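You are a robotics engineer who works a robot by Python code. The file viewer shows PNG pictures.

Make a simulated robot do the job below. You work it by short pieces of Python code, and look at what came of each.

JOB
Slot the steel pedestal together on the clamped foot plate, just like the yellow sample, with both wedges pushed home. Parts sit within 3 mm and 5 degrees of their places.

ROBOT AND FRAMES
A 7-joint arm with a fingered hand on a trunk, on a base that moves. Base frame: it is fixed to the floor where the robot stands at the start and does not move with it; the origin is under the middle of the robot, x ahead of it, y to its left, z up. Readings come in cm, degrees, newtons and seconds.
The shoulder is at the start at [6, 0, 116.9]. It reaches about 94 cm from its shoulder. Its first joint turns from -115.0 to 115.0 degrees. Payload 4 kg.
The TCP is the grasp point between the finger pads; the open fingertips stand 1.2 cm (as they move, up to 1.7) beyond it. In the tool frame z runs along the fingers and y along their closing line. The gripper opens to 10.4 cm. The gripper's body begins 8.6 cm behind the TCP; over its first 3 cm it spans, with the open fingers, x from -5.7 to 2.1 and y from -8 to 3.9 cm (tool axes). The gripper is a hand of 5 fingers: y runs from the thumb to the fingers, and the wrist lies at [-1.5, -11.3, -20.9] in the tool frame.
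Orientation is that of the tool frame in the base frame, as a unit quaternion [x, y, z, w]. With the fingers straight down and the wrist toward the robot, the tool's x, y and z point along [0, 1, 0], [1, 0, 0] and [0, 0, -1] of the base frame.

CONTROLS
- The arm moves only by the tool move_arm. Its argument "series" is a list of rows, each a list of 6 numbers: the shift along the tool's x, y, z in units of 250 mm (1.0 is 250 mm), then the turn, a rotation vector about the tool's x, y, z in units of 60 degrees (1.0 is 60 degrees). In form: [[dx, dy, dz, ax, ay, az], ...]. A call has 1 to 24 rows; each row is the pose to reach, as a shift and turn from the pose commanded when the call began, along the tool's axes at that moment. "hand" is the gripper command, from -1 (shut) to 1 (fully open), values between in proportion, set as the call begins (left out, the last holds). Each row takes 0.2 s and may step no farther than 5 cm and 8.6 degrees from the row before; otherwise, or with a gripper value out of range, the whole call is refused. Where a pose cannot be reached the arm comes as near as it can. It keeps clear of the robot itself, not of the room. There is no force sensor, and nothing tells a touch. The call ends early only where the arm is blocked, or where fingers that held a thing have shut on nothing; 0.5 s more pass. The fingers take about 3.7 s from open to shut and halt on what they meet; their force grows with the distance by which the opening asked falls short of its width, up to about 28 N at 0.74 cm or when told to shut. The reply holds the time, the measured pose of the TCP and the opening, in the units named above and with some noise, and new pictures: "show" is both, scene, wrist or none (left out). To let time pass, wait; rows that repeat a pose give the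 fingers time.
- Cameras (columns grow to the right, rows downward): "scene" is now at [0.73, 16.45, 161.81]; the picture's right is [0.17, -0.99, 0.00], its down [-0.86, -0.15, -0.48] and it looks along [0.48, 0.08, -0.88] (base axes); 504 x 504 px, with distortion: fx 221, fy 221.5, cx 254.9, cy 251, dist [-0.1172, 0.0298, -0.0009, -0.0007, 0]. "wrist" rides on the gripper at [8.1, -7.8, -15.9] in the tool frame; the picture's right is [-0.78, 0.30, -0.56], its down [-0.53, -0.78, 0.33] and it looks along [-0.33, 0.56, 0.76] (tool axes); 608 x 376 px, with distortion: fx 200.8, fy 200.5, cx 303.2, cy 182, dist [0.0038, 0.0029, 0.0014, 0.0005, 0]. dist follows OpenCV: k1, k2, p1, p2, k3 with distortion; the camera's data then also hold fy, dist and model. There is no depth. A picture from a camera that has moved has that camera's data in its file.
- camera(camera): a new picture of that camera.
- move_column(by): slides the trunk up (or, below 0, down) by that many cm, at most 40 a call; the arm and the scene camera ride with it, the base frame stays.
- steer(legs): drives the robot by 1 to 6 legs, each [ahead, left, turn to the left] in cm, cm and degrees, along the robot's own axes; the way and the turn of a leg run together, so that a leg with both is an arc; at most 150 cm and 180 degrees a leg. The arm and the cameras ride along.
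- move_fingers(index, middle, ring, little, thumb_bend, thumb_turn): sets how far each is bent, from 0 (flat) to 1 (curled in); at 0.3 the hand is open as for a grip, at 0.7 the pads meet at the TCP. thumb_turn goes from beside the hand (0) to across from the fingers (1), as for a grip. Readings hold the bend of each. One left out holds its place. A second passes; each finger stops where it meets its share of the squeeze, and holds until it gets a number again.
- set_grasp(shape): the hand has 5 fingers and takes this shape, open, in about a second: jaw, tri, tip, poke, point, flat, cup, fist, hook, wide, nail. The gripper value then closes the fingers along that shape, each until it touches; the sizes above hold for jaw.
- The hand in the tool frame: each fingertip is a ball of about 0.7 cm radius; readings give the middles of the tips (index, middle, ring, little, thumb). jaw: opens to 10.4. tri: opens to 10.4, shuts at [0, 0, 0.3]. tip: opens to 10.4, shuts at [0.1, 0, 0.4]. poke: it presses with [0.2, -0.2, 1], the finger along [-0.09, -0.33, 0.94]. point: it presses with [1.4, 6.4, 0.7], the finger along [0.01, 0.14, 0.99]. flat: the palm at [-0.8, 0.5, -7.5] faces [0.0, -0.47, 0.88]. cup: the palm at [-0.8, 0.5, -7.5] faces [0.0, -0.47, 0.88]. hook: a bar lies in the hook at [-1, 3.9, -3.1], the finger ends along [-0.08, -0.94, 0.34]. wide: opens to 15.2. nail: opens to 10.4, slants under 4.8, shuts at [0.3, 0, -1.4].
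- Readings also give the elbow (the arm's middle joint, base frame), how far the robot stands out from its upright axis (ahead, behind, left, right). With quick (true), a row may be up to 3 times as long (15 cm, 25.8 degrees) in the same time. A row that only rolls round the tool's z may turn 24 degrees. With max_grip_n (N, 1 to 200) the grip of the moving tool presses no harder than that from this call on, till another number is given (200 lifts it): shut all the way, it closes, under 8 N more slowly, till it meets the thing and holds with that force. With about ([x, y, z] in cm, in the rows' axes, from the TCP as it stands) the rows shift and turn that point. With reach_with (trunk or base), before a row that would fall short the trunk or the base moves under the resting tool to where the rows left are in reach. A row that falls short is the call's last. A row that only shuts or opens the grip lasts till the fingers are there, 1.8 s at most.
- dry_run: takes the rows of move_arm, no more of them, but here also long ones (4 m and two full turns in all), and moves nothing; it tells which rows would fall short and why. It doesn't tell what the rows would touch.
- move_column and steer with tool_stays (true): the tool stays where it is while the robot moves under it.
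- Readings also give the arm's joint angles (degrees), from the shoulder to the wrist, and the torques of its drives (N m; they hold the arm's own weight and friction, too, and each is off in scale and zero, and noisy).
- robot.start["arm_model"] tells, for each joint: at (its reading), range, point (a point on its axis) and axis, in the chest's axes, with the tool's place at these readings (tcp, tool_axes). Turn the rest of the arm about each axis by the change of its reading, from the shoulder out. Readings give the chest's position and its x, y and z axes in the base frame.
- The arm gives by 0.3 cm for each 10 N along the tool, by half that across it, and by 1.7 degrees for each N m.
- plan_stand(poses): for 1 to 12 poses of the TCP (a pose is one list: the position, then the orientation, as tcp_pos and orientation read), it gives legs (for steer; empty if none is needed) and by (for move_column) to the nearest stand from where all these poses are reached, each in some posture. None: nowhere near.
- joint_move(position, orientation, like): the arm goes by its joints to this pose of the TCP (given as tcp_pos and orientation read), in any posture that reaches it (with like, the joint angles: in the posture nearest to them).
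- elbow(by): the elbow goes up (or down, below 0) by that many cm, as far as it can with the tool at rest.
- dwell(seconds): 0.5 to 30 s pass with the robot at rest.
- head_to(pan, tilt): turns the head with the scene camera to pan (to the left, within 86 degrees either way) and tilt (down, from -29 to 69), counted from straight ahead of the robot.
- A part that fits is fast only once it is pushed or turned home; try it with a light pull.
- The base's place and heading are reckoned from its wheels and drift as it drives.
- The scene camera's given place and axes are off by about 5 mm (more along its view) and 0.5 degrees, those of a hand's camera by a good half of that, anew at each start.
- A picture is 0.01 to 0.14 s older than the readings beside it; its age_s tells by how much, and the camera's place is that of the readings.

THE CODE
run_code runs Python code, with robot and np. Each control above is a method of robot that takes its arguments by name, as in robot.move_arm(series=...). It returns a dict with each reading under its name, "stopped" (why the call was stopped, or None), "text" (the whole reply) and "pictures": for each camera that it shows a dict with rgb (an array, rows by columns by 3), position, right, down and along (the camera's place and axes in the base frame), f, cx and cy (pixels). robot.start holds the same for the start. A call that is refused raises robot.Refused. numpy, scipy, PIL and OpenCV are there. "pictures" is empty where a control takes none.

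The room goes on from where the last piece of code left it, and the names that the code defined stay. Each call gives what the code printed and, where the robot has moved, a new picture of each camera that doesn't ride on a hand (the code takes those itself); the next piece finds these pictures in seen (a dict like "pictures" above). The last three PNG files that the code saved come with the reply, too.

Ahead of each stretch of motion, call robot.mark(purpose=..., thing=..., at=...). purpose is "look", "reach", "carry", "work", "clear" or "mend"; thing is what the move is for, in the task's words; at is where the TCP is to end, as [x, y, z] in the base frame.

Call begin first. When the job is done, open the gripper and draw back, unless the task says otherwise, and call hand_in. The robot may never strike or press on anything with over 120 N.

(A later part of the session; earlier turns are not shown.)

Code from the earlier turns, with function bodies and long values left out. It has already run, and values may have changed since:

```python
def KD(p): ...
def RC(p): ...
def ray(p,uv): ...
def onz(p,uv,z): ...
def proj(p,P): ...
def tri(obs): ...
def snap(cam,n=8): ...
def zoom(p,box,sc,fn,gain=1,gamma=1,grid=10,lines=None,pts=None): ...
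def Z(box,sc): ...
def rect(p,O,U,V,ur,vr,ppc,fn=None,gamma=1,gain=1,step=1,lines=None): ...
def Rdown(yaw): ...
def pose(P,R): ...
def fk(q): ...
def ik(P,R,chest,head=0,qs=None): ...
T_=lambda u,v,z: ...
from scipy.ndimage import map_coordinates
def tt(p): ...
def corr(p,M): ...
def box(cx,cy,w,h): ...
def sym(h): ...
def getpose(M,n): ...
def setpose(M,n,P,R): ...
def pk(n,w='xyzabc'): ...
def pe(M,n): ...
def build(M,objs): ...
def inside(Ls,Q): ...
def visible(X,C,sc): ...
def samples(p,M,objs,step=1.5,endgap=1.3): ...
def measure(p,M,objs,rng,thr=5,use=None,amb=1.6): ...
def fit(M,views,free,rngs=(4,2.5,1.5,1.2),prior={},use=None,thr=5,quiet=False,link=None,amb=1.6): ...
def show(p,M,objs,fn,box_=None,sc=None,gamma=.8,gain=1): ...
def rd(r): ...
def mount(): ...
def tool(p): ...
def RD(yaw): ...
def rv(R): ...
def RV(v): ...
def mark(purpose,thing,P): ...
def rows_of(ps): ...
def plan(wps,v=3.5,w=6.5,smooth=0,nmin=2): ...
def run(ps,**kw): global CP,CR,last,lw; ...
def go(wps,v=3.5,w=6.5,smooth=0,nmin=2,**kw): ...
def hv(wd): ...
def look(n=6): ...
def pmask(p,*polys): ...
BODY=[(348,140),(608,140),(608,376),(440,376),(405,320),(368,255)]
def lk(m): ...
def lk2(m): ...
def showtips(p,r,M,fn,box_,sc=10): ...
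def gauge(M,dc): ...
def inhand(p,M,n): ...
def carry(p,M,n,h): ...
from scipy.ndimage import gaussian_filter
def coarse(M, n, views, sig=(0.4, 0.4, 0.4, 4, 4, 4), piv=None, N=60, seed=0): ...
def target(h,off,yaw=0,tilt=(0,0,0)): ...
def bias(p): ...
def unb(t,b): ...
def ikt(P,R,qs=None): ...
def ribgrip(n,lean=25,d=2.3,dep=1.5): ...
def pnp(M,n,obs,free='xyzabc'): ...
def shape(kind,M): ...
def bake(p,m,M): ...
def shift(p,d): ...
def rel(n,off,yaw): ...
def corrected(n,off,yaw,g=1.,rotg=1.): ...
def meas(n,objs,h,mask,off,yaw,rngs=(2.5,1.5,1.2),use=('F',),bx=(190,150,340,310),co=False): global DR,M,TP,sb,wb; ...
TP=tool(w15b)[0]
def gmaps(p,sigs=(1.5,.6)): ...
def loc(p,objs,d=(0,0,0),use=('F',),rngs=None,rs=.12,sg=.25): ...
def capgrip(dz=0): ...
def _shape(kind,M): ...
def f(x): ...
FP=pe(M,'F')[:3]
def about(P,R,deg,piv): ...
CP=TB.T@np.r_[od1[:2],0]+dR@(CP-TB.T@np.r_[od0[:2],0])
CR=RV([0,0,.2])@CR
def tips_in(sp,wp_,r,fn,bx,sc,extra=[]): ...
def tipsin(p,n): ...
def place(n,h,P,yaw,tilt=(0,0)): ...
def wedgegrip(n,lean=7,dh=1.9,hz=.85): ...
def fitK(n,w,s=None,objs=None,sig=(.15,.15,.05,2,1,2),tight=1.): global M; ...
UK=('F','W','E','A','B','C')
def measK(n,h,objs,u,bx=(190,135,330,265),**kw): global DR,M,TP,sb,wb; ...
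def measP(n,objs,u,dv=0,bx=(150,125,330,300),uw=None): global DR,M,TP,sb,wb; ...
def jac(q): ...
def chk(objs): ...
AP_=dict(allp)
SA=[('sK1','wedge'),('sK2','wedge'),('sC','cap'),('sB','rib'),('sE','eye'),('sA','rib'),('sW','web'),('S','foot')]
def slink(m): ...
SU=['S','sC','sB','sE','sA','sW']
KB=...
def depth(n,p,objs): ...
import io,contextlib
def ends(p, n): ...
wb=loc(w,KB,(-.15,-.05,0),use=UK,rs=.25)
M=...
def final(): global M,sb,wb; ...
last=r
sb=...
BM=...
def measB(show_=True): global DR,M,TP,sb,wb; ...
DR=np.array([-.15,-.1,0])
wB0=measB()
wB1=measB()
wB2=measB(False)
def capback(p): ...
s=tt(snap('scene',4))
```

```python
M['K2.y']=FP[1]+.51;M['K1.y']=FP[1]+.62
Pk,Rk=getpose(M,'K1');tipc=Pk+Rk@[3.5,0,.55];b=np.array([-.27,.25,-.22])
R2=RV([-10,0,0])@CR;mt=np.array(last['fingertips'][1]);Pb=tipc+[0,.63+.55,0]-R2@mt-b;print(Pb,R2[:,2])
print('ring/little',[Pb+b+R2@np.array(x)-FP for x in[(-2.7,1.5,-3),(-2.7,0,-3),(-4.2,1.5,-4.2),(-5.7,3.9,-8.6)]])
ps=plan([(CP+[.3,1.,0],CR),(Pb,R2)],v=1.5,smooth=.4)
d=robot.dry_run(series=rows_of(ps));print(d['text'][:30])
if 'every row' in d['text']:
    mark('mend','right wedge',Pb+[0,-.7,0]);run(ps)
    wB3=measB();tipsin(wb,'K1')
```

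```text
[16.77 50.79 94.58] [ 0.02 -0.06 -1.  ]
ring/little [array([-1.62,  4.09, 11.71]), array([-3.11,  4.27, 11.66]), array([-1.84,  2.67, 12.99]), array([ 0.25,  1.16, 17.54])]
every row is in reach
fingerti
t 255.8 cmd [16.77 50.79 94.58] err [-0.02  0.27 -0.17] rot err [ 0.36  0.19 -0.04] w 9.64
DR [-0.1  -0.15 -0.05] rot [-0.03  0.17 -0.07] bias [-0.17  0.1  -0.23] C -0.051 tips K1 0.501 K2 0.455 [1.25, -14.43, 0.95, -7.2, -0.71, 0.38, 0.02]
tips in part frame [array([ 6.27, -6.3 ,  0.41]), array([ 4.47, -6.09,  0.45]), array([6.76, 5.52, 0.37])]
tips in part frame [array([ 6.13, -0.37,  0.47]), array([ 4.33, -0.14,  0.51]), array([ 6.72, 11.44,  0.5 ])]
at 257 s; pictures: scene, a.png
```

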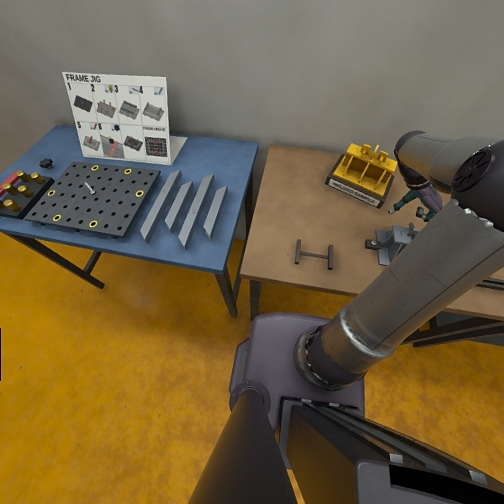

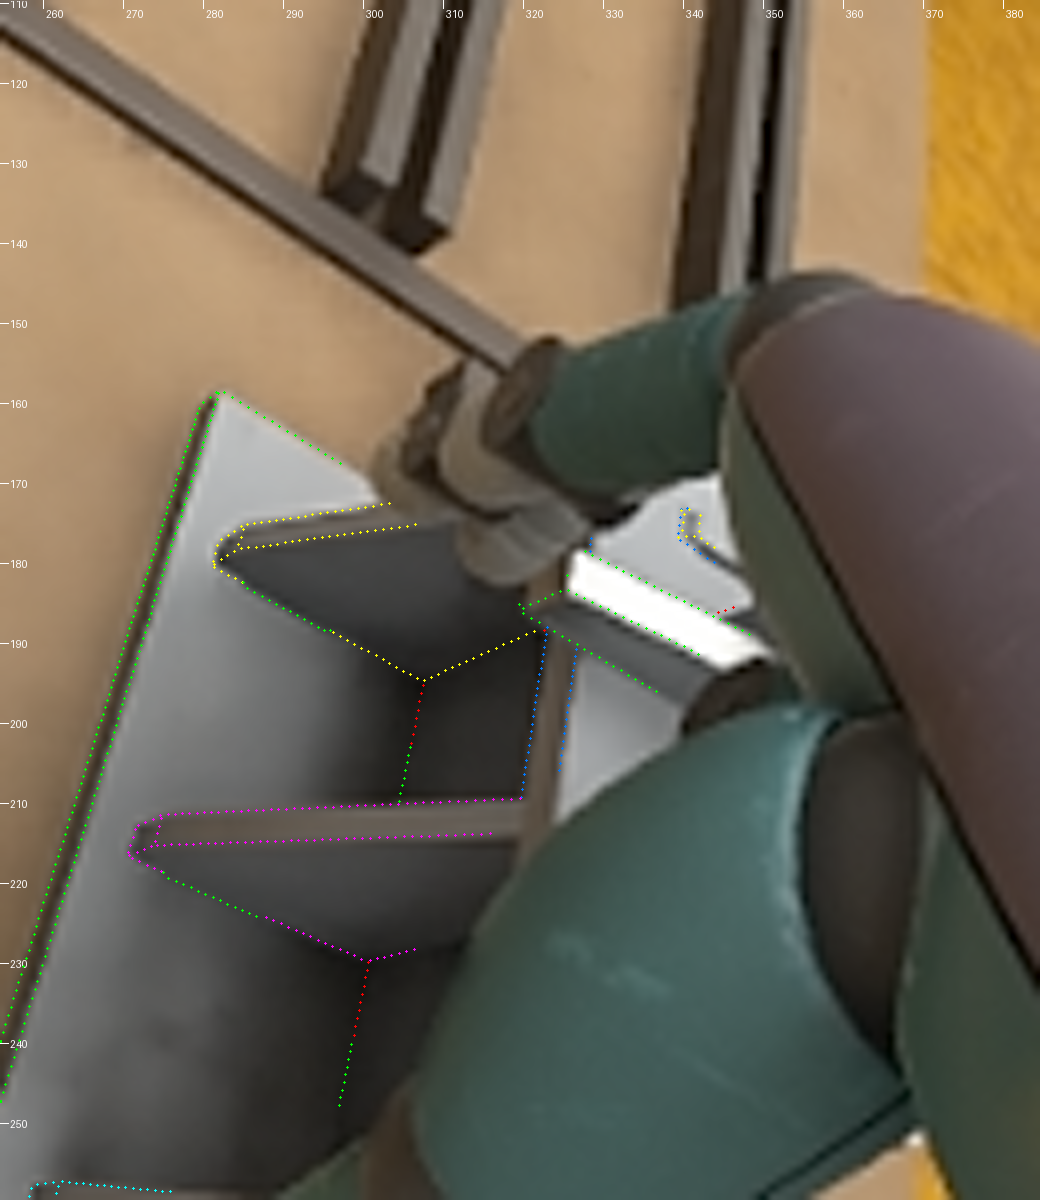

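```python
def capb(p,us):
    q=corr(p,M);g=((p['rgb'].astype(np.float32)/255)**2.2).mean(2)
    t=np.linspace(-.35,.35,71);pr=np.mean([map_coordinates(g,proj(q,FP+[u,2.9,7.8]+t[:,None]*[0,1,0]).T[::-1],order=3) for u in us],0)
    d=abs(np.gradient(gaussian_filter(pr,2)));k=d>d.max()*.6;return (t*d*k).sum()/(d*k).sum()
print('before: K1-cap',ends(wb,'K1')[1]-3.5-capb(wb,(-.5,0,.5)))
go([(CP+[-.06,-.27,0],CR)],v=.25);wB4=measB();tipsin(wb,'K1')
print('after: K1-cap',ends(wb,'K1')[1]-3.5-capb(wb,(-.5,0,.5)))
```

```text
before: K1-cap 0.6019405076164601
t 259.8 cmd [16.71 50.52 94.58] err [-0.05  0.18 -0.2 ] rot err [ 0.32  0.24 -0.13] w 9.64
DR [-0.13 -0.02 -0.06] rot [-0.02  0.13  0.  ] bias [-0.21  0.16 -0.25] C -0.058 tips K1 0.484 K2 0.299 [1.56, -15.14, 1.19, -7.26, -0.57, 0.42, -0.01]
tips in part frame [array([ 6.05, -6.2 ,  0.39]), array([ 4.24, -5.99,  0.43]), array([6.54, 5.61, 0.36])]
tips in part frame [array([ 5.91, -0.27,  0.45]), array([ 4.11, -0.04,  0.49]), array([ 6.5 , 11.54,  0.49])]
after: K1-cap 0.5501348534792123
at 261 s; pictures: scene, a.png
```

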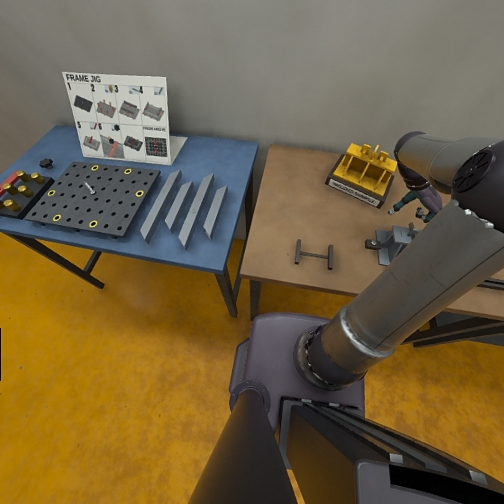

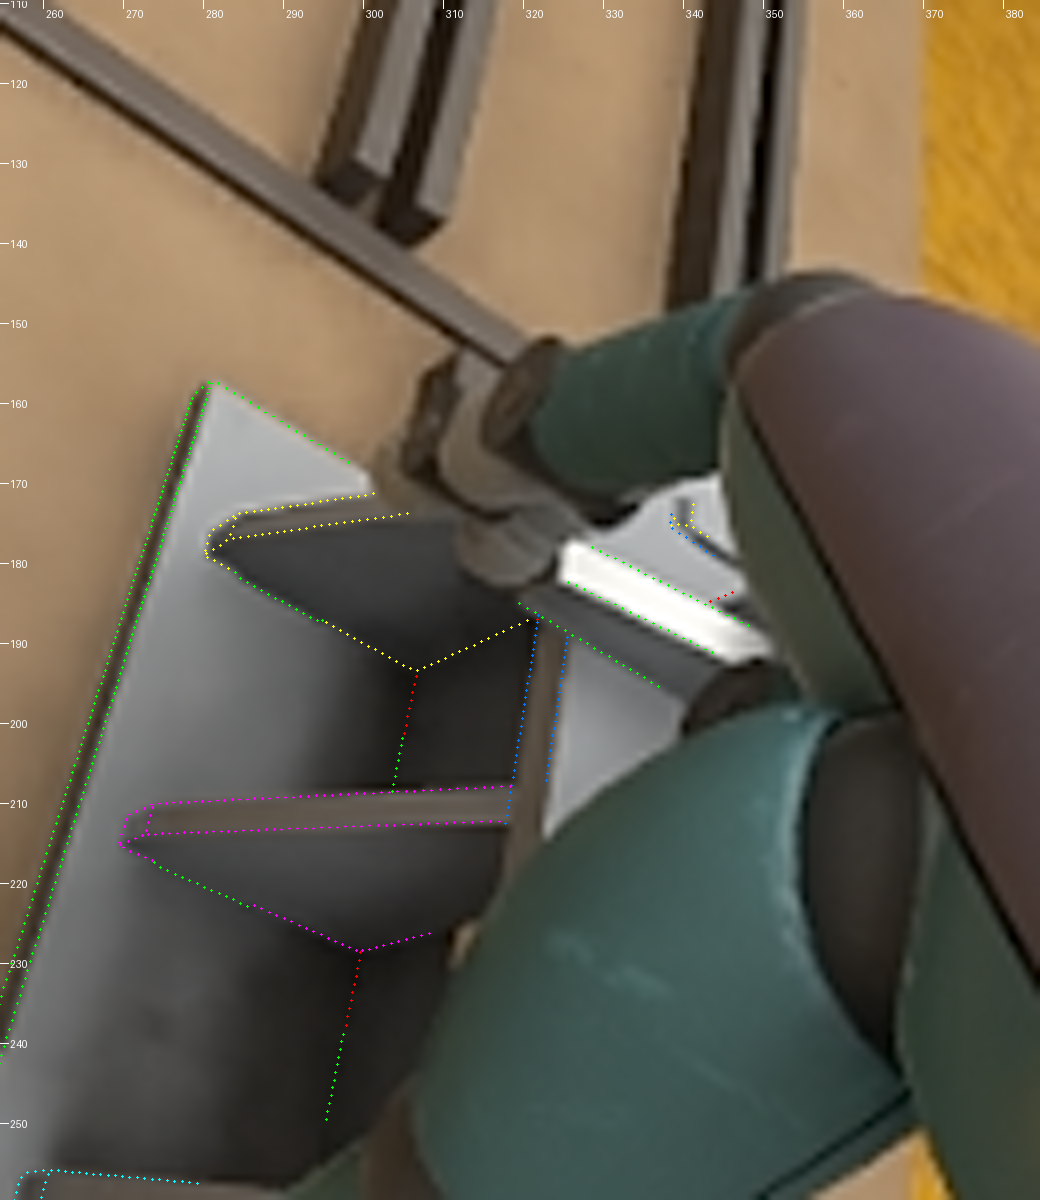

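```python
M['K1.y']=FP[1]+.54;R1=RV([10,0,0])@CR;Pe=np.array([16.,33.,102.5])
ps=plan([(CP+[0,.9,1.2],CR),(CP+[0,.6,7.5],CR),(Pe,R1)],v=2.6,smooth=.7)
d=robot.dry_run(series=rows_of(ps));print(d['text'][:30],np.array([p for p,_ in ps])[:7]-FP)
if 'every row' in d['text']:
    mark('clear','pedestal',Pe);run(ps)
    DR=np.array([-.25,-.2,0]);M['W.y']=FP[1];final();chk(KB);show(wb,M,KB,'a.png',(90,90,280,290))
```

```text
every row is in reach
fingerti [[-2.5   6.74  9.43]
 [-2.5   7.02 11.05]
 [-2.5   6.96 13.62]
 [-2.52  6.37 15.72]
 [-2.6   4.27 16.29]
 [-2.7   1.68 16.35]
 [-2.8  -0.91 16.41]]
t 265.7 cmd [ 16.   33.  102.5] err [-0.24  0.14 -0.36] rot err [ 0.   -0.17  0.15] w 9.64
K1 [3.01 0.66] 90.64 [0.68 0.61]
K2 [-2.97  0.67] 89.91 [0.67 0.66]
W 0.024
loc: cam shift [ 0.07 -0.04  0.02] rot [ 0.07  0.09 -0.  ]
W [-0.02  0.  ]; C [ 0.01 -0.04]; E [0.06 0.02]; A [0.03 0.01]; B [0.05 0.02];
at 269 s; pictures: scene, a.png
```

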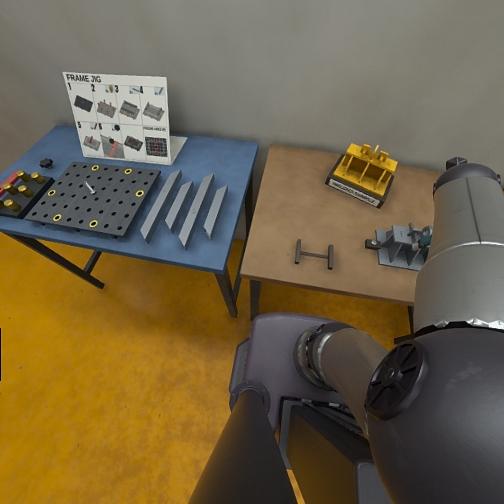

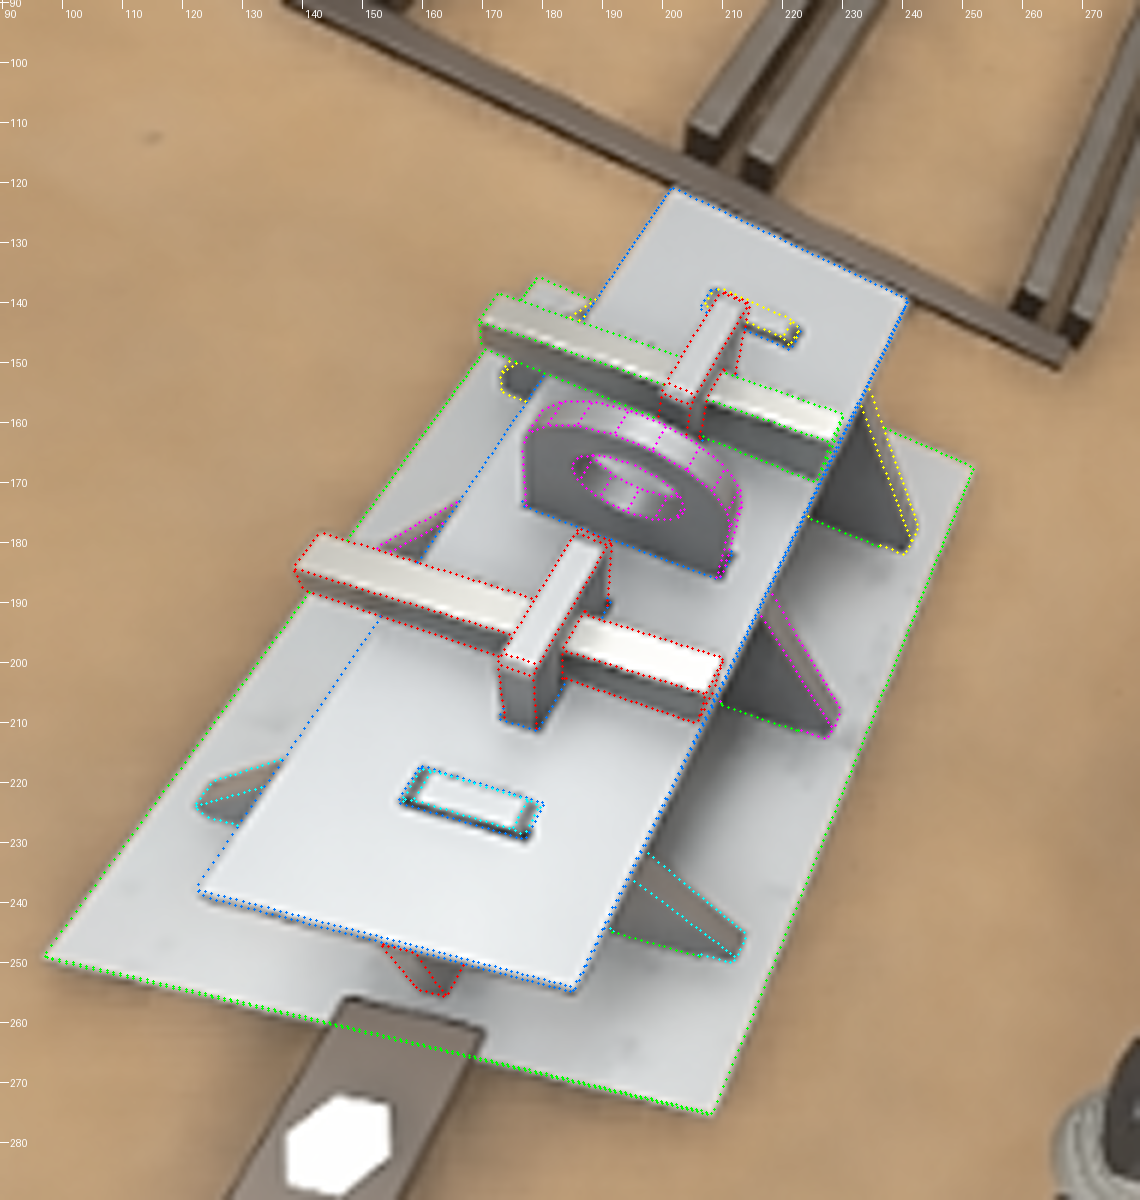

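```python
def vedge(p,pts,gam,O=None,Rr=np.eye(3),half=.3):
    O=FP if O is None else O;q=corr(p,M);g=((p['rgb'].astype(np.float32)/255)**gam);t=np.linspace(-half,half,61)
    pr=np.mean([[map_coordinates(g[...,c],proj(q,O+(np.array(x)+t[:,None]*[0,1,0])@Rr.T).T[::-1],order=3) for c in range(3)] for x in pts],0)
    d=np.linalg.norm(np.gradient(gaussian_filter(pr,(0,2)),axis=1),axis=0);i=d[5:-5].argmax()+5;k=(d>d[i]*.6)&(abs(t-t[i])<.15);return np.mean([x[1] for x in pts])+(t*d*k).sum()/(d*k).sum()
def allv(p,d0=.65):
    for gam in(1,2.2):
        o={}
        for n,u in(('K1',3.01),('K2',-2.97)):
            o[n]=[vedge(p,[(u+y,d0+x,7.8+z) for y in np.linspace(-.2,.2,5)],gam)-x for x,z in((-3.5,1.98),(3.5,1.02))]
            o['lug'+n]=[vedge(p,[(u+y,x,10.84) for y in(-1,-.9,-.8,-.7,.7,.8,.9,1)],gam,half=.2)-x for x in(-.3,.3)]
        o['capL']=[vedge(p,[(u,x,7.8) for u in np.linspace(-8,-4.5,12)],gam)-x for x in(-2.9,2.9)]
        o['capR']=[vedge(p,[(u,x,7.8) for u in np.linspace(6.5,8.2,8)],gam)-x for x in(-2.9,2.9)]
        o['foot']=[vedge(p,[(u,x,0) for u in np.linspace(-9,-1,20)],gam)-x for x in(-6.5,6.5)]
        print(gam,' '.join('%s %.2f/%.2f=%.3f;'%(k,*v,np.mean(v)) for k,v in o.items()))
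allv(wb)
for use in(('F',),('F','A','B','E'),UK):
    with contextlib.redirect_stdout(io.StringIO()): pb=loc(wb,KB,(0,0,0),use=use,rs=.25)
    m=fit(M,[(pb,KB)],['K1.y','K2.y','W.y','C.y'],rngs=(1.5,1.2),amb=0,quiet=True);print(use,{k:round(m[k]-FP[1],3) for k in['K1.y','K2.y','W.y','C.y']})
for k in('w20','L27','L40','L39','L36','L38','L26'):
    p=dict(AP_[k]);pmask(p,[(400,165),(430,190),(470,220),(520,215),(560,232),(608,240),(608,376),(400,376)])
    m=fit(M,[(p,SA)],pk('S'),rngs=(4,3,2,1.5,1.2),use=SU,link=slink,prior={k:1. for k in pk('S')},quiet=True)
    m=fit(m,[(p,SA)],pk('S')+['d1','d2','kL'],rngs=(2,1.5,1.2),use=['sK1','sK2','sC','sW','sE'],link=slink,prior={**{k:.2 for k in pk('S')},'d1':1.,'d2':1.,'kL':.2},quiet=True);print(k,round(m['d1'],3),round(m['d2'],3),round(m['kL'],3))
```

```text
1 K1 0.68/0.62=0.648; lugK1 0.06/-0.03=0.016; K2 0.48/0.66=0.566; lugK2 0.04/-0.03=0.008; capL -0.02/-0.06=-0.040; capR 0.00/-0.04=-0.017; foot 0.01/-0.01=0.000;
2.2 K1 0.68/0.61=0.645; lugK1 0.07/-0.05=0.011; K2 0.74/0.65=0.695; lugK2 0.06/-0.04=0.010; capL -0.01/-0.07=-0.038; capR 0.02/-0.04=-0.015; foot 0.02/-0.02=0.003;
('F',) {'K1.y': np.float64(0.656), 'K2.y': np.float64(0.677), 'W.y': np.float64(0.005), 'C.y': np.float64(-0.039)}
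('F', 'A', 'B', 'E') {'K1.y': np.float64(0.636), 'K2.y': np.float64(0.658), 'W.y': np.float64(0.002), 'C.y': np.float64(-0.044)}
('F', 'W', 'E', 'A', 'B', 'C') {'K1.y': np.float64(0.664), 'K2.y': np.float64(0.677), 'W.y': np.float64(0.025), 'C.y': np.float64(-0.026)}
w20 0.358 0.338 6.966
L27 0.361 0.375 6.993
L40 0.354 0.335 6.981
L39 0.357 0.338 6.971
L36 0.361 0.328 6.992
L38 0.354 0.351 6.965
L26 0.362 0.379 7.005
at 269 s; pictures: none, as the robot has not moved
```

```python
M['K1.y']=FP[1]+.65;M['K2.y']=FP[1]+.675;M['C.y']=FP[1]-.03
mt=np.array(last['fingertips'][1]);b=np.array([-.22,.2,-.23])
Pk,Rk=getpose(M,'K2');Pb=Pk+Rk@[3.5,-.08,.45]+[0,.63+.4,0]-R2@mt-b;print(Pb)
ps=plan([(Pb+[0,.7,6.2],R2),(Pb,R2)],v=2.8,smooth=1.)
print(np.array([P+R@mt+b-FP for P,R in ps]))
d=robot.dry_run(series=rows_of(ps));print(d['text'][:22])
def tipcap(n,p):
    u=M[n+'.x']-FP[0];out=[]
    for gam in(1,2.2):
        t=vedge(p,[(u+y,4.05,8.82) for y in np.linspace(-.28,0,5)],gam)-3.5;c=vedge(p,[(u+x,2.9,7.8) for x in np.linspace(-3.2,-1.8,6)],gam)-2.9;out.append((t,c,t-c))
    print(n,'tip, cap, diff',np.round(out,3).tolist(),'finger v %.2f'%(tool(p)[0]+tool(p)[1]@mt-FP)[1]);return np.mean(out,0)[2]
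if 'every row' in d['text']:
    mark('mend','left wedge',Pb+[0,-.7,0]);run(ps);DR=np.array([-.15,-.08,-.08])
    wC0=measB();c0=tipcap('K2',wb)
```

```text
[10.78 50.95 94.49]
[[  2.1  -11.87  15.91]
 [  1.64 -10.23  15.77]
 [  0.95  -7.78  15.57]
 [  0.26  -5.33  15.37]
 [ -0.43  -2.87  15.17]
 [ -1.12  -0.41  14.97]
 [ -1.81   2.04  14.77]
 [ -2.44   4.27  14.37]
 [ -2.8    5.43  13.05]
 [ -2.89   5.49  10.8 ]
 [ -2.89   5.3    9.1 ]
 [ -2.89   5.2    8.25]]
every row is in reach

t 274.0 cmd [10.78 50.95 94.49] err [0.19 0.39 0.04] rot err [ 0.12  0.11 -0.01] w 9.64
DR [-0.4  -0.11 -0.1 ] rot [-0.01  0.04 -0.1 ] bias [-0.23  0.26 -0.07] C -0.067 tips K1 0.485 K2 0.531 [1.09, -14.13, 1.12, -6.57, -0.67, 0.38, 0.09]
tips in part frame [array([ 6.39, -0.28,  0.55]), array([ 4.58, -0.06,  0.59]), array([ 6.9 , 11.53,  0.48])]
K2 tip, cap, diff [[0.556, -0.026, 0.582], [0.54, -0.036, 0.575]] finger v 5.25
at 275 s; pictures: scene, a.png
```

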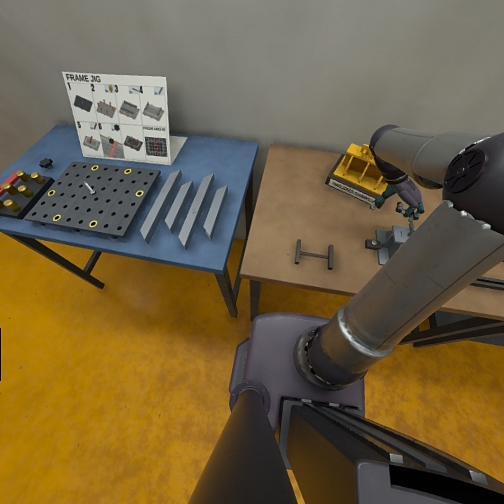

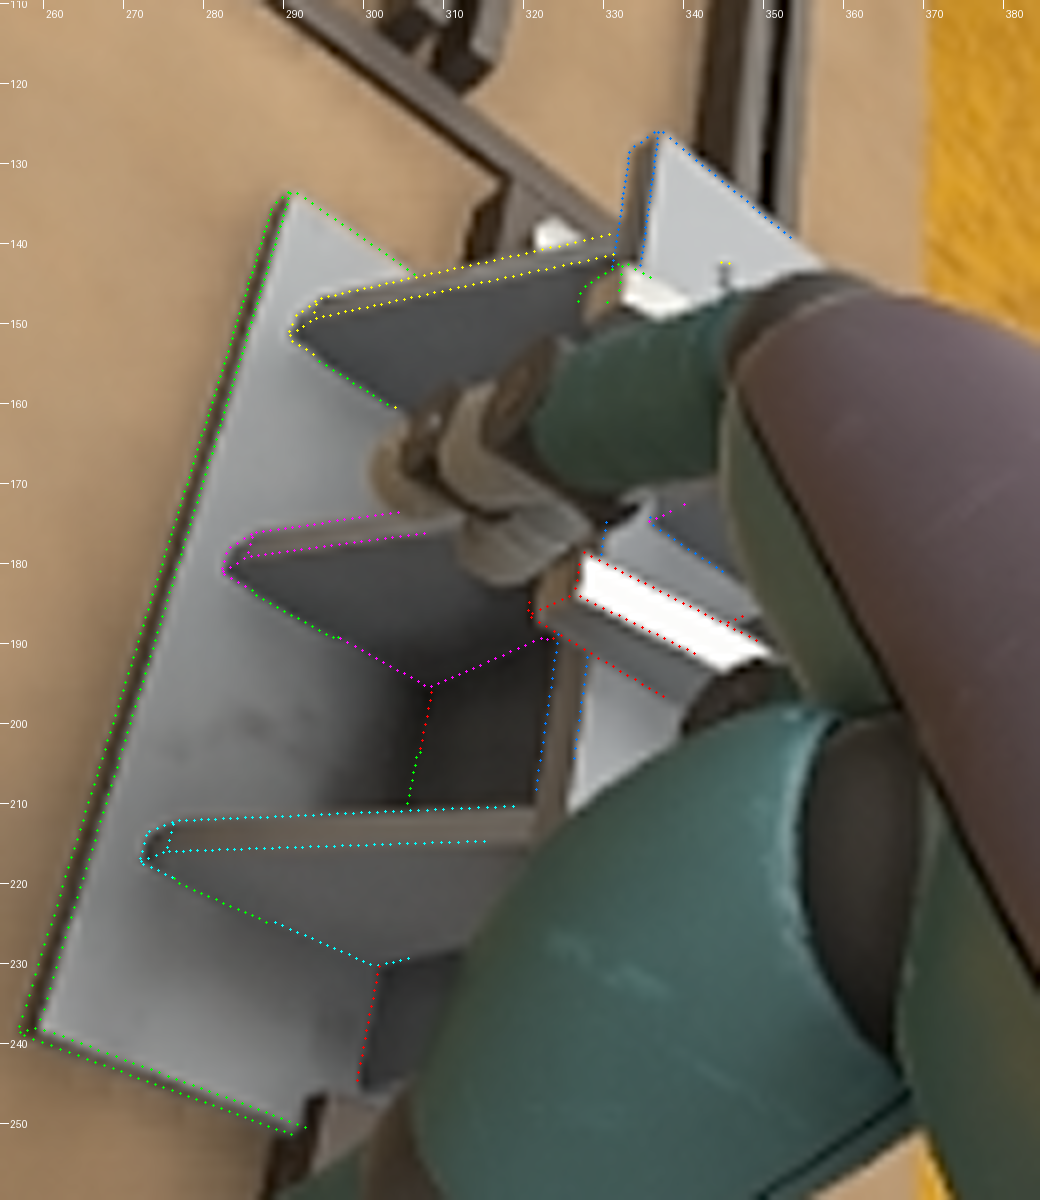

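```python
run([(CP+[0,-.2,-.1],CR),(CP+[0,-.45,-.12],CR),(CP+[0,-.62,-.12],CR),(CP+[0,-.72,-.12],CR)]);wC1=measB();c1=tipcap('K2',wb)
```

```text
t 278.4 cmd [10.78 50.23 94.37] err [ 0.04  0.26 -0.11] rot err [0.1  0.15 0.1 ] w 9.63
DR [-0.26 -0.04 -0.12] rot [ 0.03 -0.05 -0.05] bias [-0.21  0.22 -0.22] C -0.030 tips K1 0.540 K2 0.500 [2.32, -14.14, 0.85, -6.08, -0.47, 0.75, -0.01]
tips in part frame [array([ 5.65, -0.31,  0.28]), array([ 3.95, -0.08,  0.3 ]), array([ 6.12, 11.51,  0.2 ])]
K2 tip, cap, diff [[0.579, -0.026, 0.605], [0.549, -0.041, 0.59]] finger v 4.52
at 279 s; pictures: scene, a.png
```

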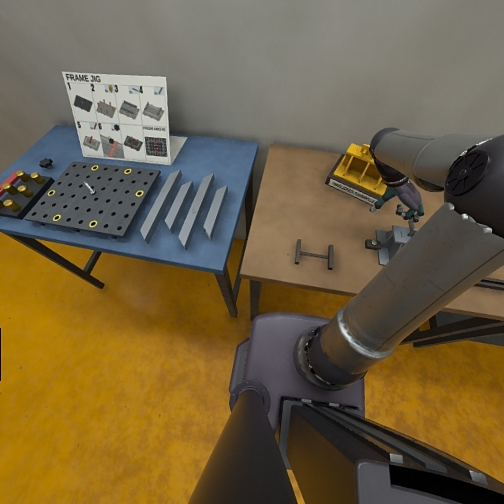

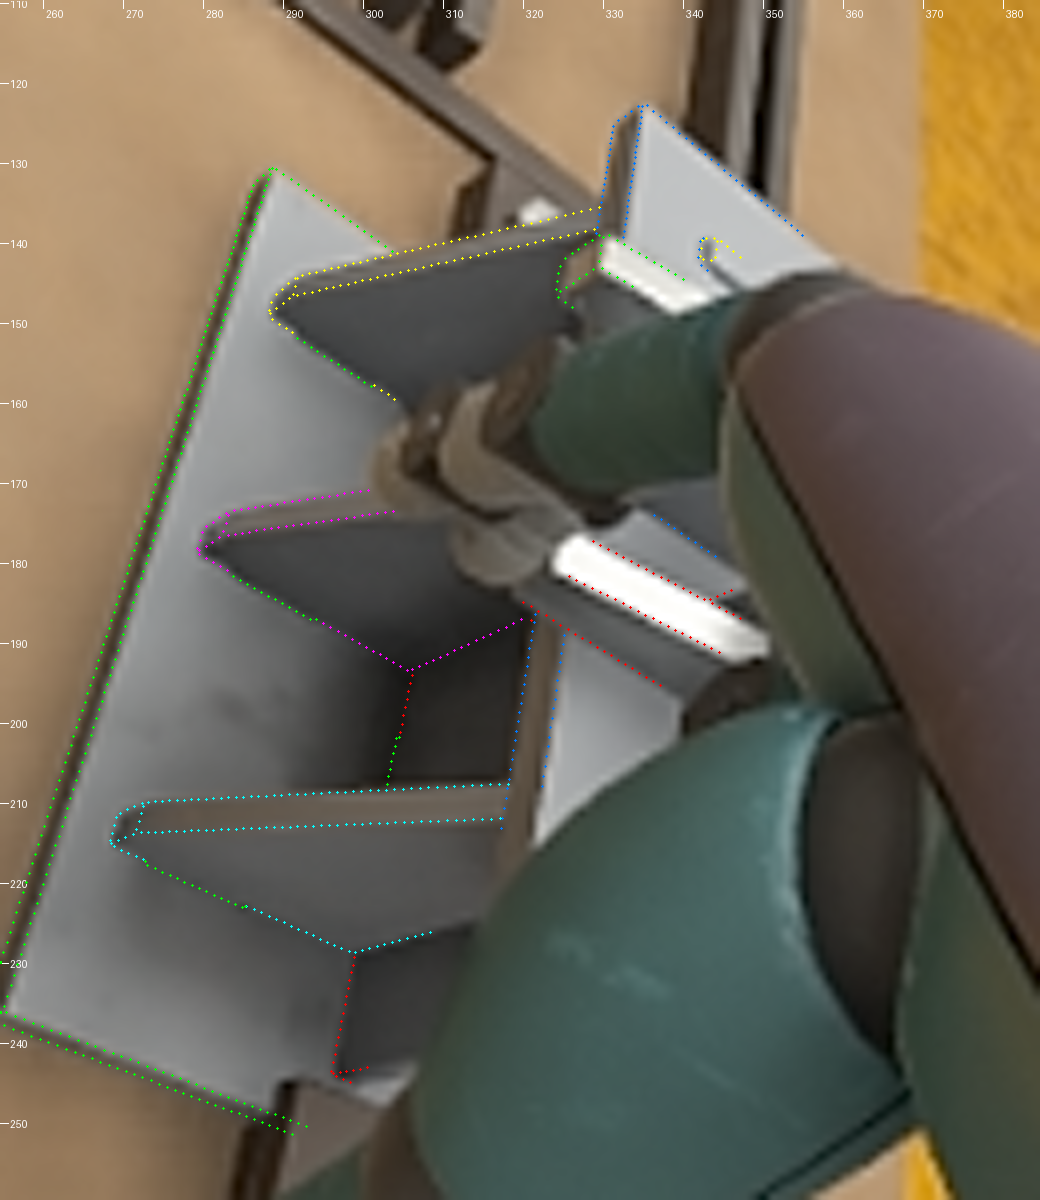

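```python
run([(CP+[0,-.1,.02],CR),(CP+[0,-.17,.03],CR)]);wC2=measB();c2=tipcap('K2',wb);print(last['fingertips'][1],mt)
```

```text
t 282.3 cmd [10.78 50.06 94.4 ] err [-0.1   0.27 -0.23] rot err [0.18 0.12 0.4 ] w 9.64
DR [-0.13  0.01 -0.05] rot [ 0.03 -0.03  0.01] bias [-0.22  0.27 -0.28] C -0.050 tips K1 0.525 K2 0.460 [2.87, -13.8, 0.03, -4.64, -0.3, 1.54, 0.11]
tips in part frame [array([ 5.57, -0.29,  0.26]), array([ 3.87, -0.07,  0.27]), array([ 5.97, 11.53,  0.17])]
K2 tip, cap, diff [[0.54, -0.04, 0.58], [0.515, -0.05, 0.565]] finger v 4.44
[-0.82, 5.87, 0.42] [-0.93  5.9   0.4 ]
at 283 s; pictures: scene, a.png
```

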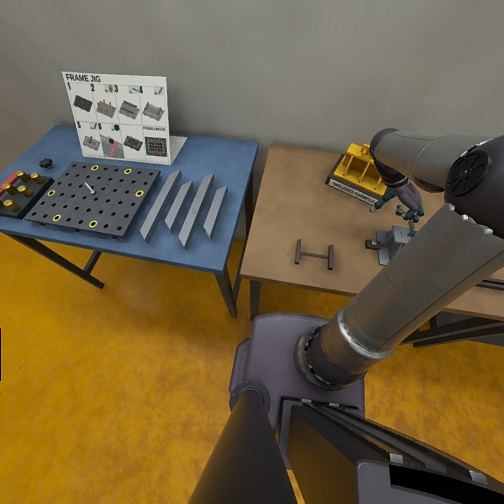

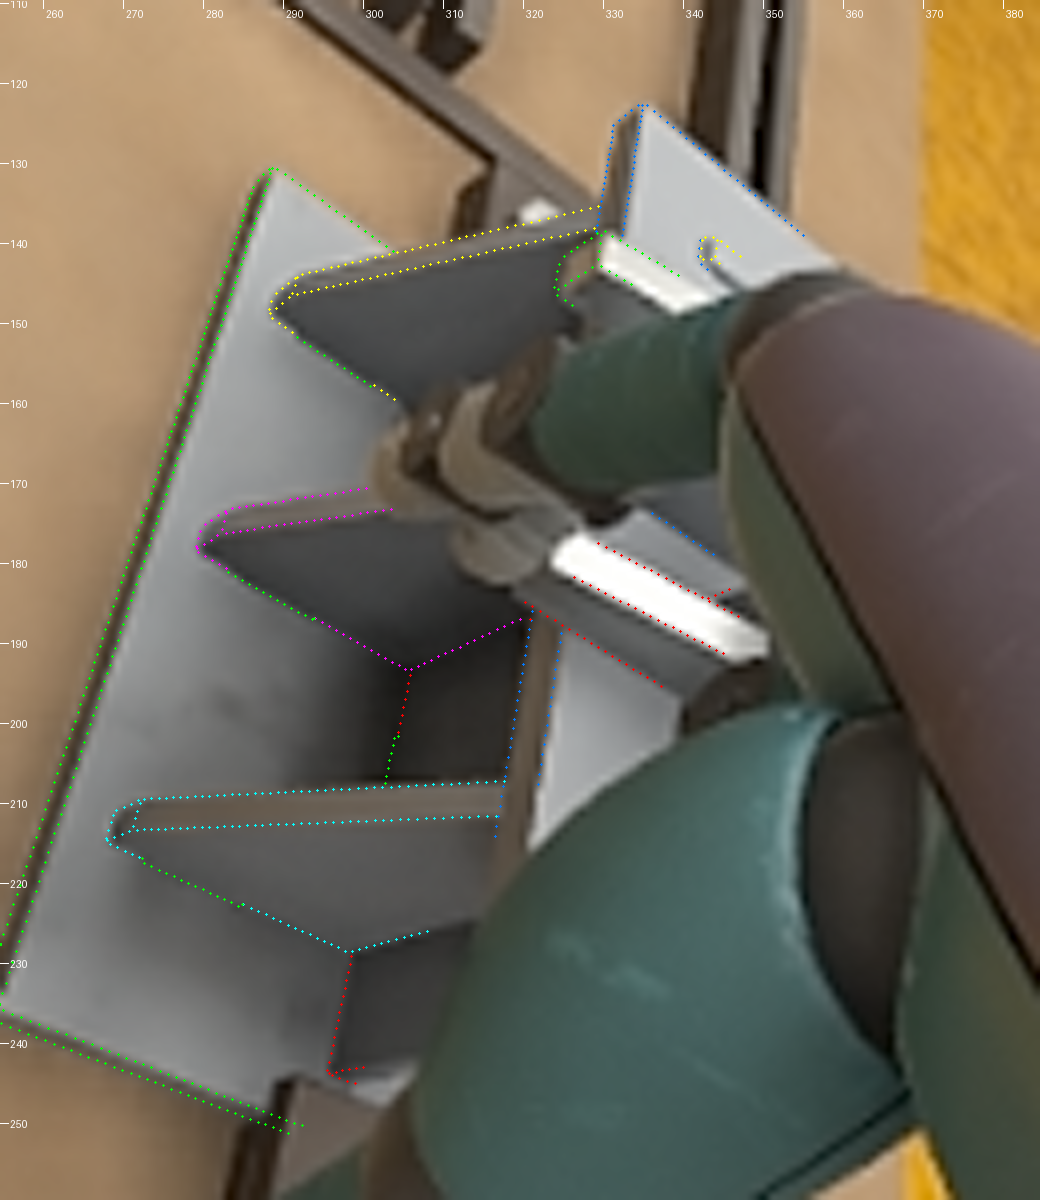

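```python
run([(CP+[-.03,-.08,.03],CR),(CP+[-.05,-.14,.05],CR)]);wC3=measB();c3=tipcap('K2',wb);print(last['fingertips'][1],mt)
```

```text
t 285.8 cmd [10.73 49.92 94.45] err [-0.08  0.18 -0.05] rot err [ 0.05  0.04 -0.1 ] w 9.64
DR [-0.14 -0.01 -0.15] rot [-0.    0.07 -0.  ] bias [-0.23  0.18 -0.22] C -0.043 tips K1 0.529 K2 0.968 [1.37, -13.95, 1.43, -6.53, -0.53, 0.51, 0.01]
tips in part frame [array([ 5.28, -0.23,  0.36]), array([3.47, 0.05, 0.39]), array([ 5.8 , 11.58,  0.28])]
K2 tip, cap, diff [[0.764, -0.015, 0.778], [0.762, -0.039, 0.801]] finger v 4.15
[-0.94, 5.84, 0.42] [-0.93  5.9   0.4 ]
at 287 s; pictures: scene, a.png
```

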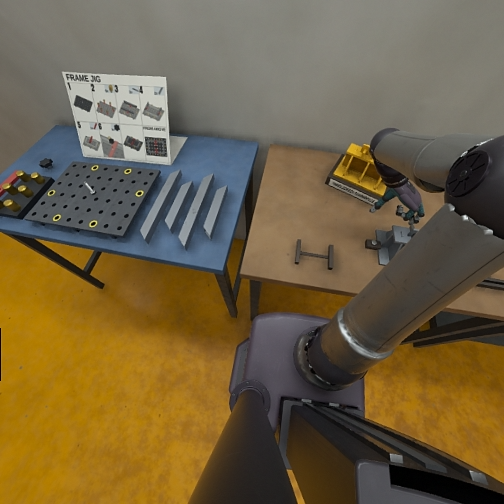

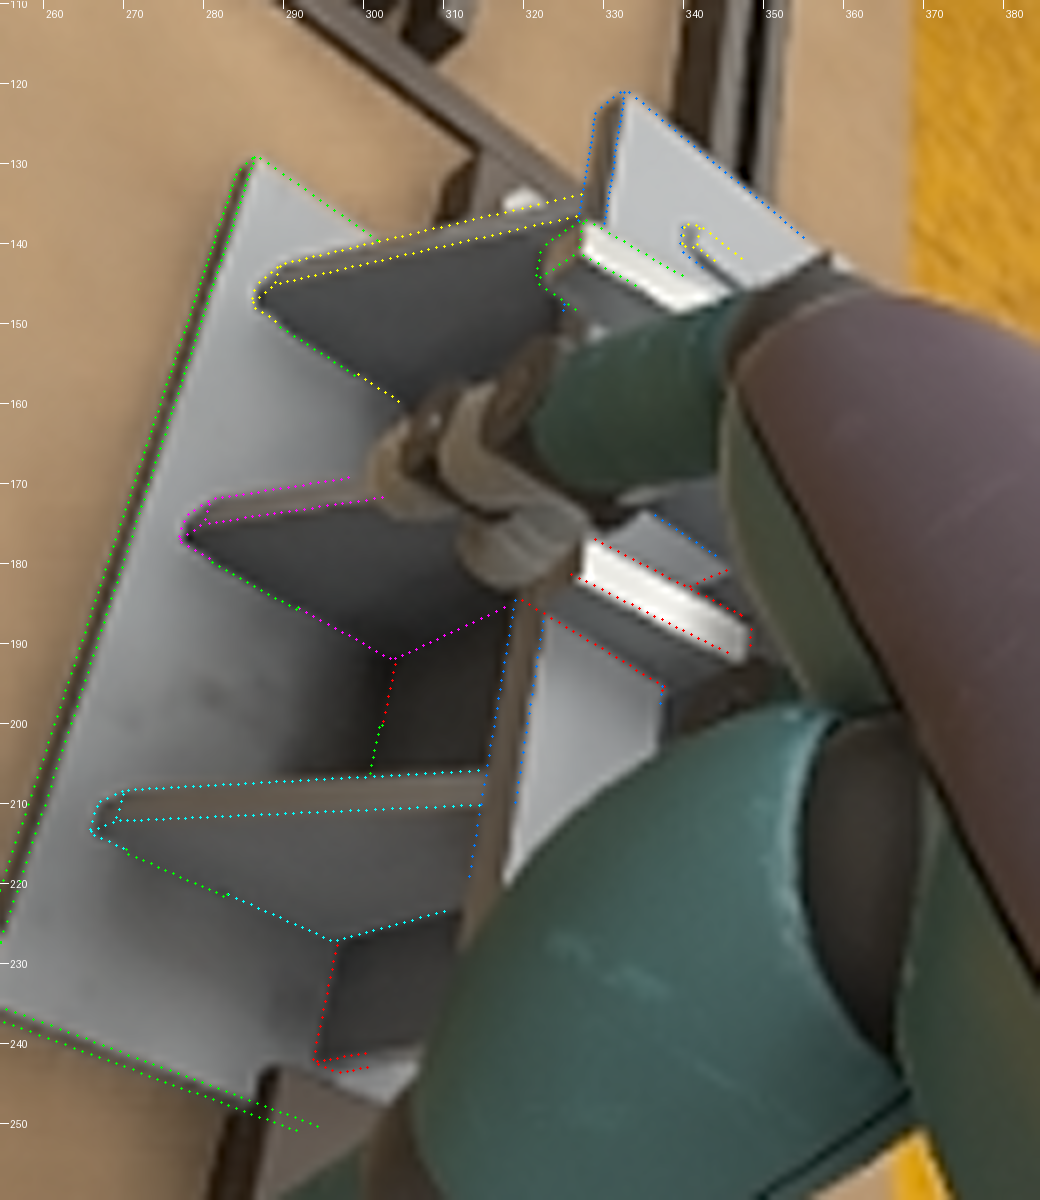

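```python
M['K2.y']=FP[1]-.2
Pb=np.array([16.71,50.85,94.56]);mark('mend','right wedge',Pb+[0,-.8,0])
ps=plan([(CP+[.3,1.1,.05],CR),(Pb+[-.3,.15,0],CR),(Pb,CR)],v=1.5,smooth=.3)
ps+=[(Pb+[0,-x,0],CR) for x in(.25,.5,.68,.78)]
run(ps);wC4=measB();tipsin(wb,'K1');tipcap('K1',wb)
```

```text
t 289.6 cmd [16.71 50.07 94.56] err [0.04 0.26 0.  ] rot err [ 0.23  0.09 -0.17] w 9.63
DR [-0.27 -0.13 -0.13] rot [0.02 0.09 0.09] bias [-0.25  0.17 -0.16] C -0.071 tips K1 0.528 K2 -0.259 [1.55, -14.72, 1.15, -6.73, -0.49, 0.47, 0.07]
tips in part frame [array([ 6.3 , -6.19,  0.48]), array([ 4.49, -5.91,  0.49]), array([6.83, 5.63, 0.41])]
tips in part frame [array([ 5.44, -0.28,  0.54]), array([3.63, 0.02, 0.56]), array([ 6.12, 11.52,  0.54])]
K1 tip, cap, diff [[0.33, -0.059, 0.389], [0.289, -0.074, 0.363]] finger v 4.29
at 291 s; pictures: scene, a.png
```

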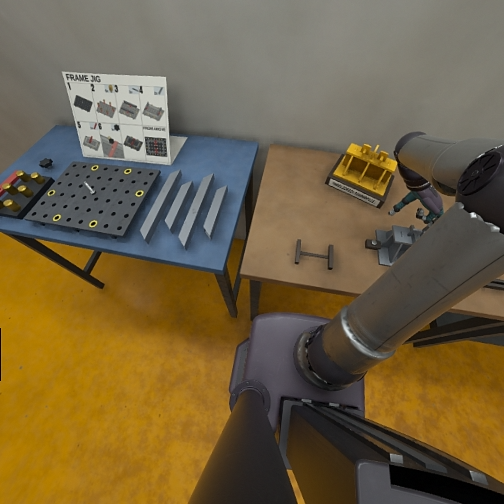

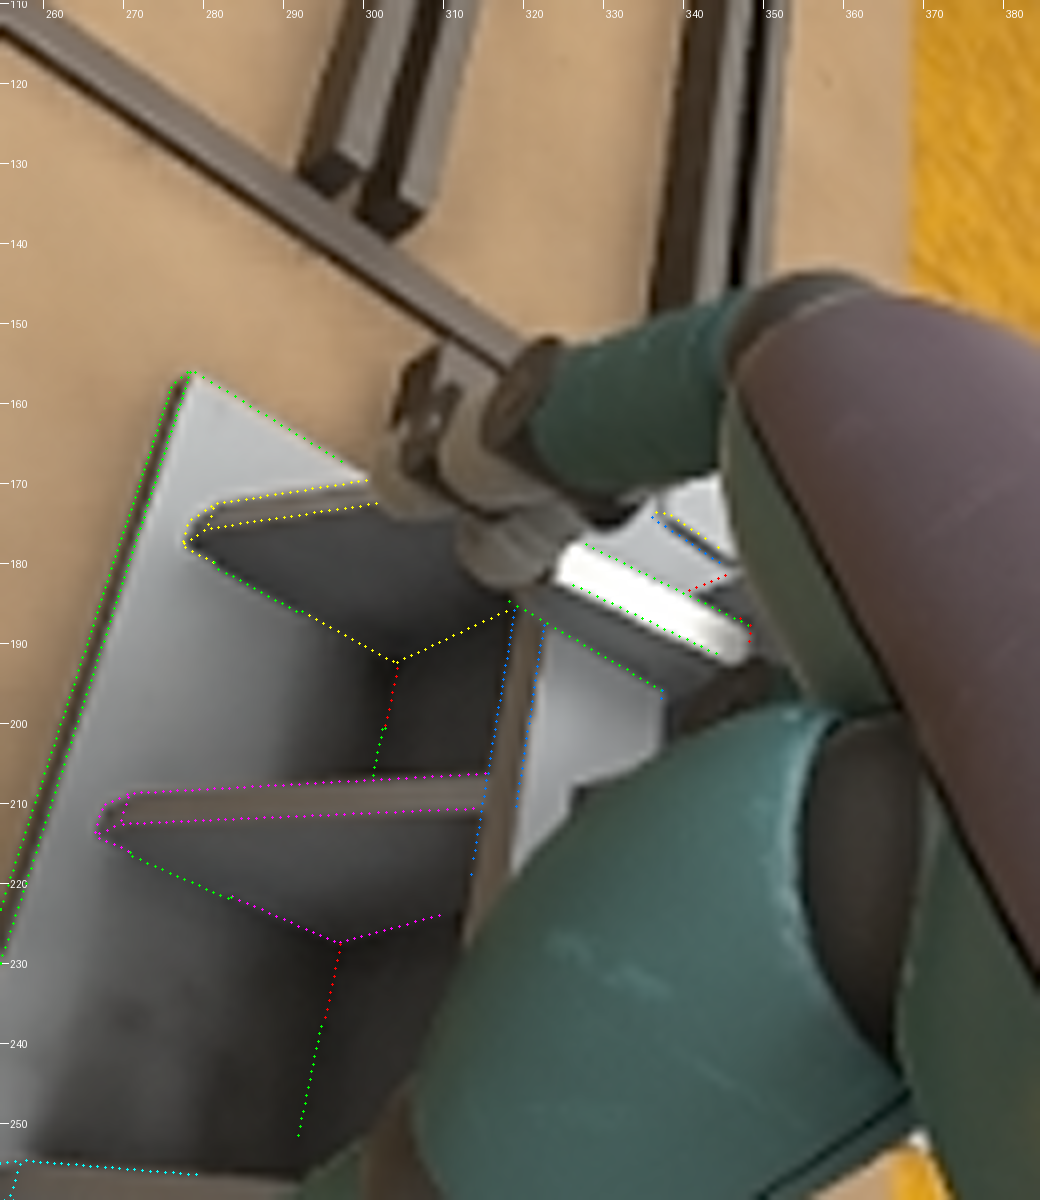

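```python
M['K1.y']=FP[1]+.3;M['k1']=1.1;M['kL']=6.98
R3=RV([0,0,8])@RV([10,0,0])@CR;it=np.array(last['fingertips'][0]);b=np.array([-.25,.15,-.2])
Pk,Rk=getpose(M,'K1');Pb=Pk+Rk@[-3.5,0,1.05]+[0,-.63-.5,0]-R3@it-b;print(Pb)
ps=plan([(CP+[0,.9,1.2],CR),(CP+[0,.5,6.6],CR),(Pb+[0,-.6,6.],R3),(Pb,R3)],v=2.6,smooth=.7)
print(np.array([np.r_[P+R@it+b-FP,P+R@mt+b-FP,P+R@np.array(last['fingertips'][4])+b-FP] for P,R in ps]))
d=robot.dry_run(series=rows_of(ps));print(d['text'][:22])
def measH(n):
    global wb,M,DR,TP
    w=tt(snap('wrist',6));pmask(w,BODY,*BM)
    with contextlib.redirect_stdout(io.StringIO()):
        wb=loc(w,KB,DR,use=('F','A','B','E','C'),rs=.25)
        for k in('K1','K2'): M=depth(k,wb,KB)
        wf=loc(wb,KB,(0,0,0),use=('F',),rs=.15)
    DR=wb['position']-w['position'];TP=tool(wb)[0]
    for p in(wb,wf):
        m=fit(M,[(p,KB)],['K1.y','K2.y','W.y','C.y'],rngs=(2,1.5,1.2),amb=0,quiet=True);print({k:round(float(m[k]-FP[1]),3) for k in['K1.y','K2.y','W.y','C.y']})
    print('u',M['K1.x']-FP[0],M['K2.x']-FP[0],'yaw',M['K1.c'],M['K2.c'],'bias',TP-CP,last['joint torques']);tipsin(wb,n);show(wb,M,KB,'a.png',(170,90,340,280))
if 'every row' in d['text']:
    mark('mend','right wedge',Pb+[0,.8,0]);run(ps);measH('K1')
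```

```text
[16.6  38.79 95.06]
[[ 3.23  6.58  8.99  3.01  4.77  9.03 -8.59  7.09  8.78]
 [ 3.23  6.83 10.56  3.01  5.02 10.61 -8.59  7.34 10.36]
 [ 3.23  6.72 13.06  3.01  4.92 13.11 -8.59  7.24 12.86]
 [ 3.22  5.76 14.67  3.01  3.95 14.69 -8.6   6.15 14.48]
 [ 3.19  3.6  14.88  3.03  1.78 14.84 -8.64  3.69 14.72]
 [ 3.15  1.24 14.86  3.05 -0.57 14.76 -8.67  1.01 14.73]
 [ 3.11 -1.11 14.85  3.06 -2.93 14.68 -8.7  -1.68 14.74]
 [ 3.06 -3.44 14.81  3.06 -5.25 14.58 -8.73 -4.34 14.71]
 [ 3.03 -4.69 13.74  3.06 -6.49 13.48 -8.74 -5.78 13.63]
 [ 3.03 -4.58 11.36  3.06 -6.38 11.09 -8.74 -5.69 11.25]
 [ 3.03 -4.41  9.68  3.06 -6.21  9.41 -8.74 -5.52  9.57]
 [ 3.03 -4.33  8.84  3.06 -6.13  8.57 -8.74 -5.44  8.73]]
every row is in reach

t 295.6 cmd [16.6  38.79 95.06] err [-0.15  0.25 -0.23] rot err [ 0.06  0.17 -0.  ] w 9.63
{'K1.y': 0.221, 'K2.y': -0.297, 'W.y': 0.011, 'C.y': -0.035}
{'K1.y': 0.245, 'K2.y': -0.281, 'W.y': 0.015, 'C.y': -0.032}
u 2.980255604162892 -2.9921005977195563 yaw 91.21368590048338 88.8648563390378 bias [-0.43  0.21 -0.28] [1.58, -7.57, 0.72, -6.97, -0.5, -0.02, -0.04]
tips in part frame [array([-4.5 ,  0.21,  0.94]), array([-6.31,  0.29,  0.64]), array([-5.34, 12.01,  1.08])]
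at 297 s; pictures: scene, a.png
```

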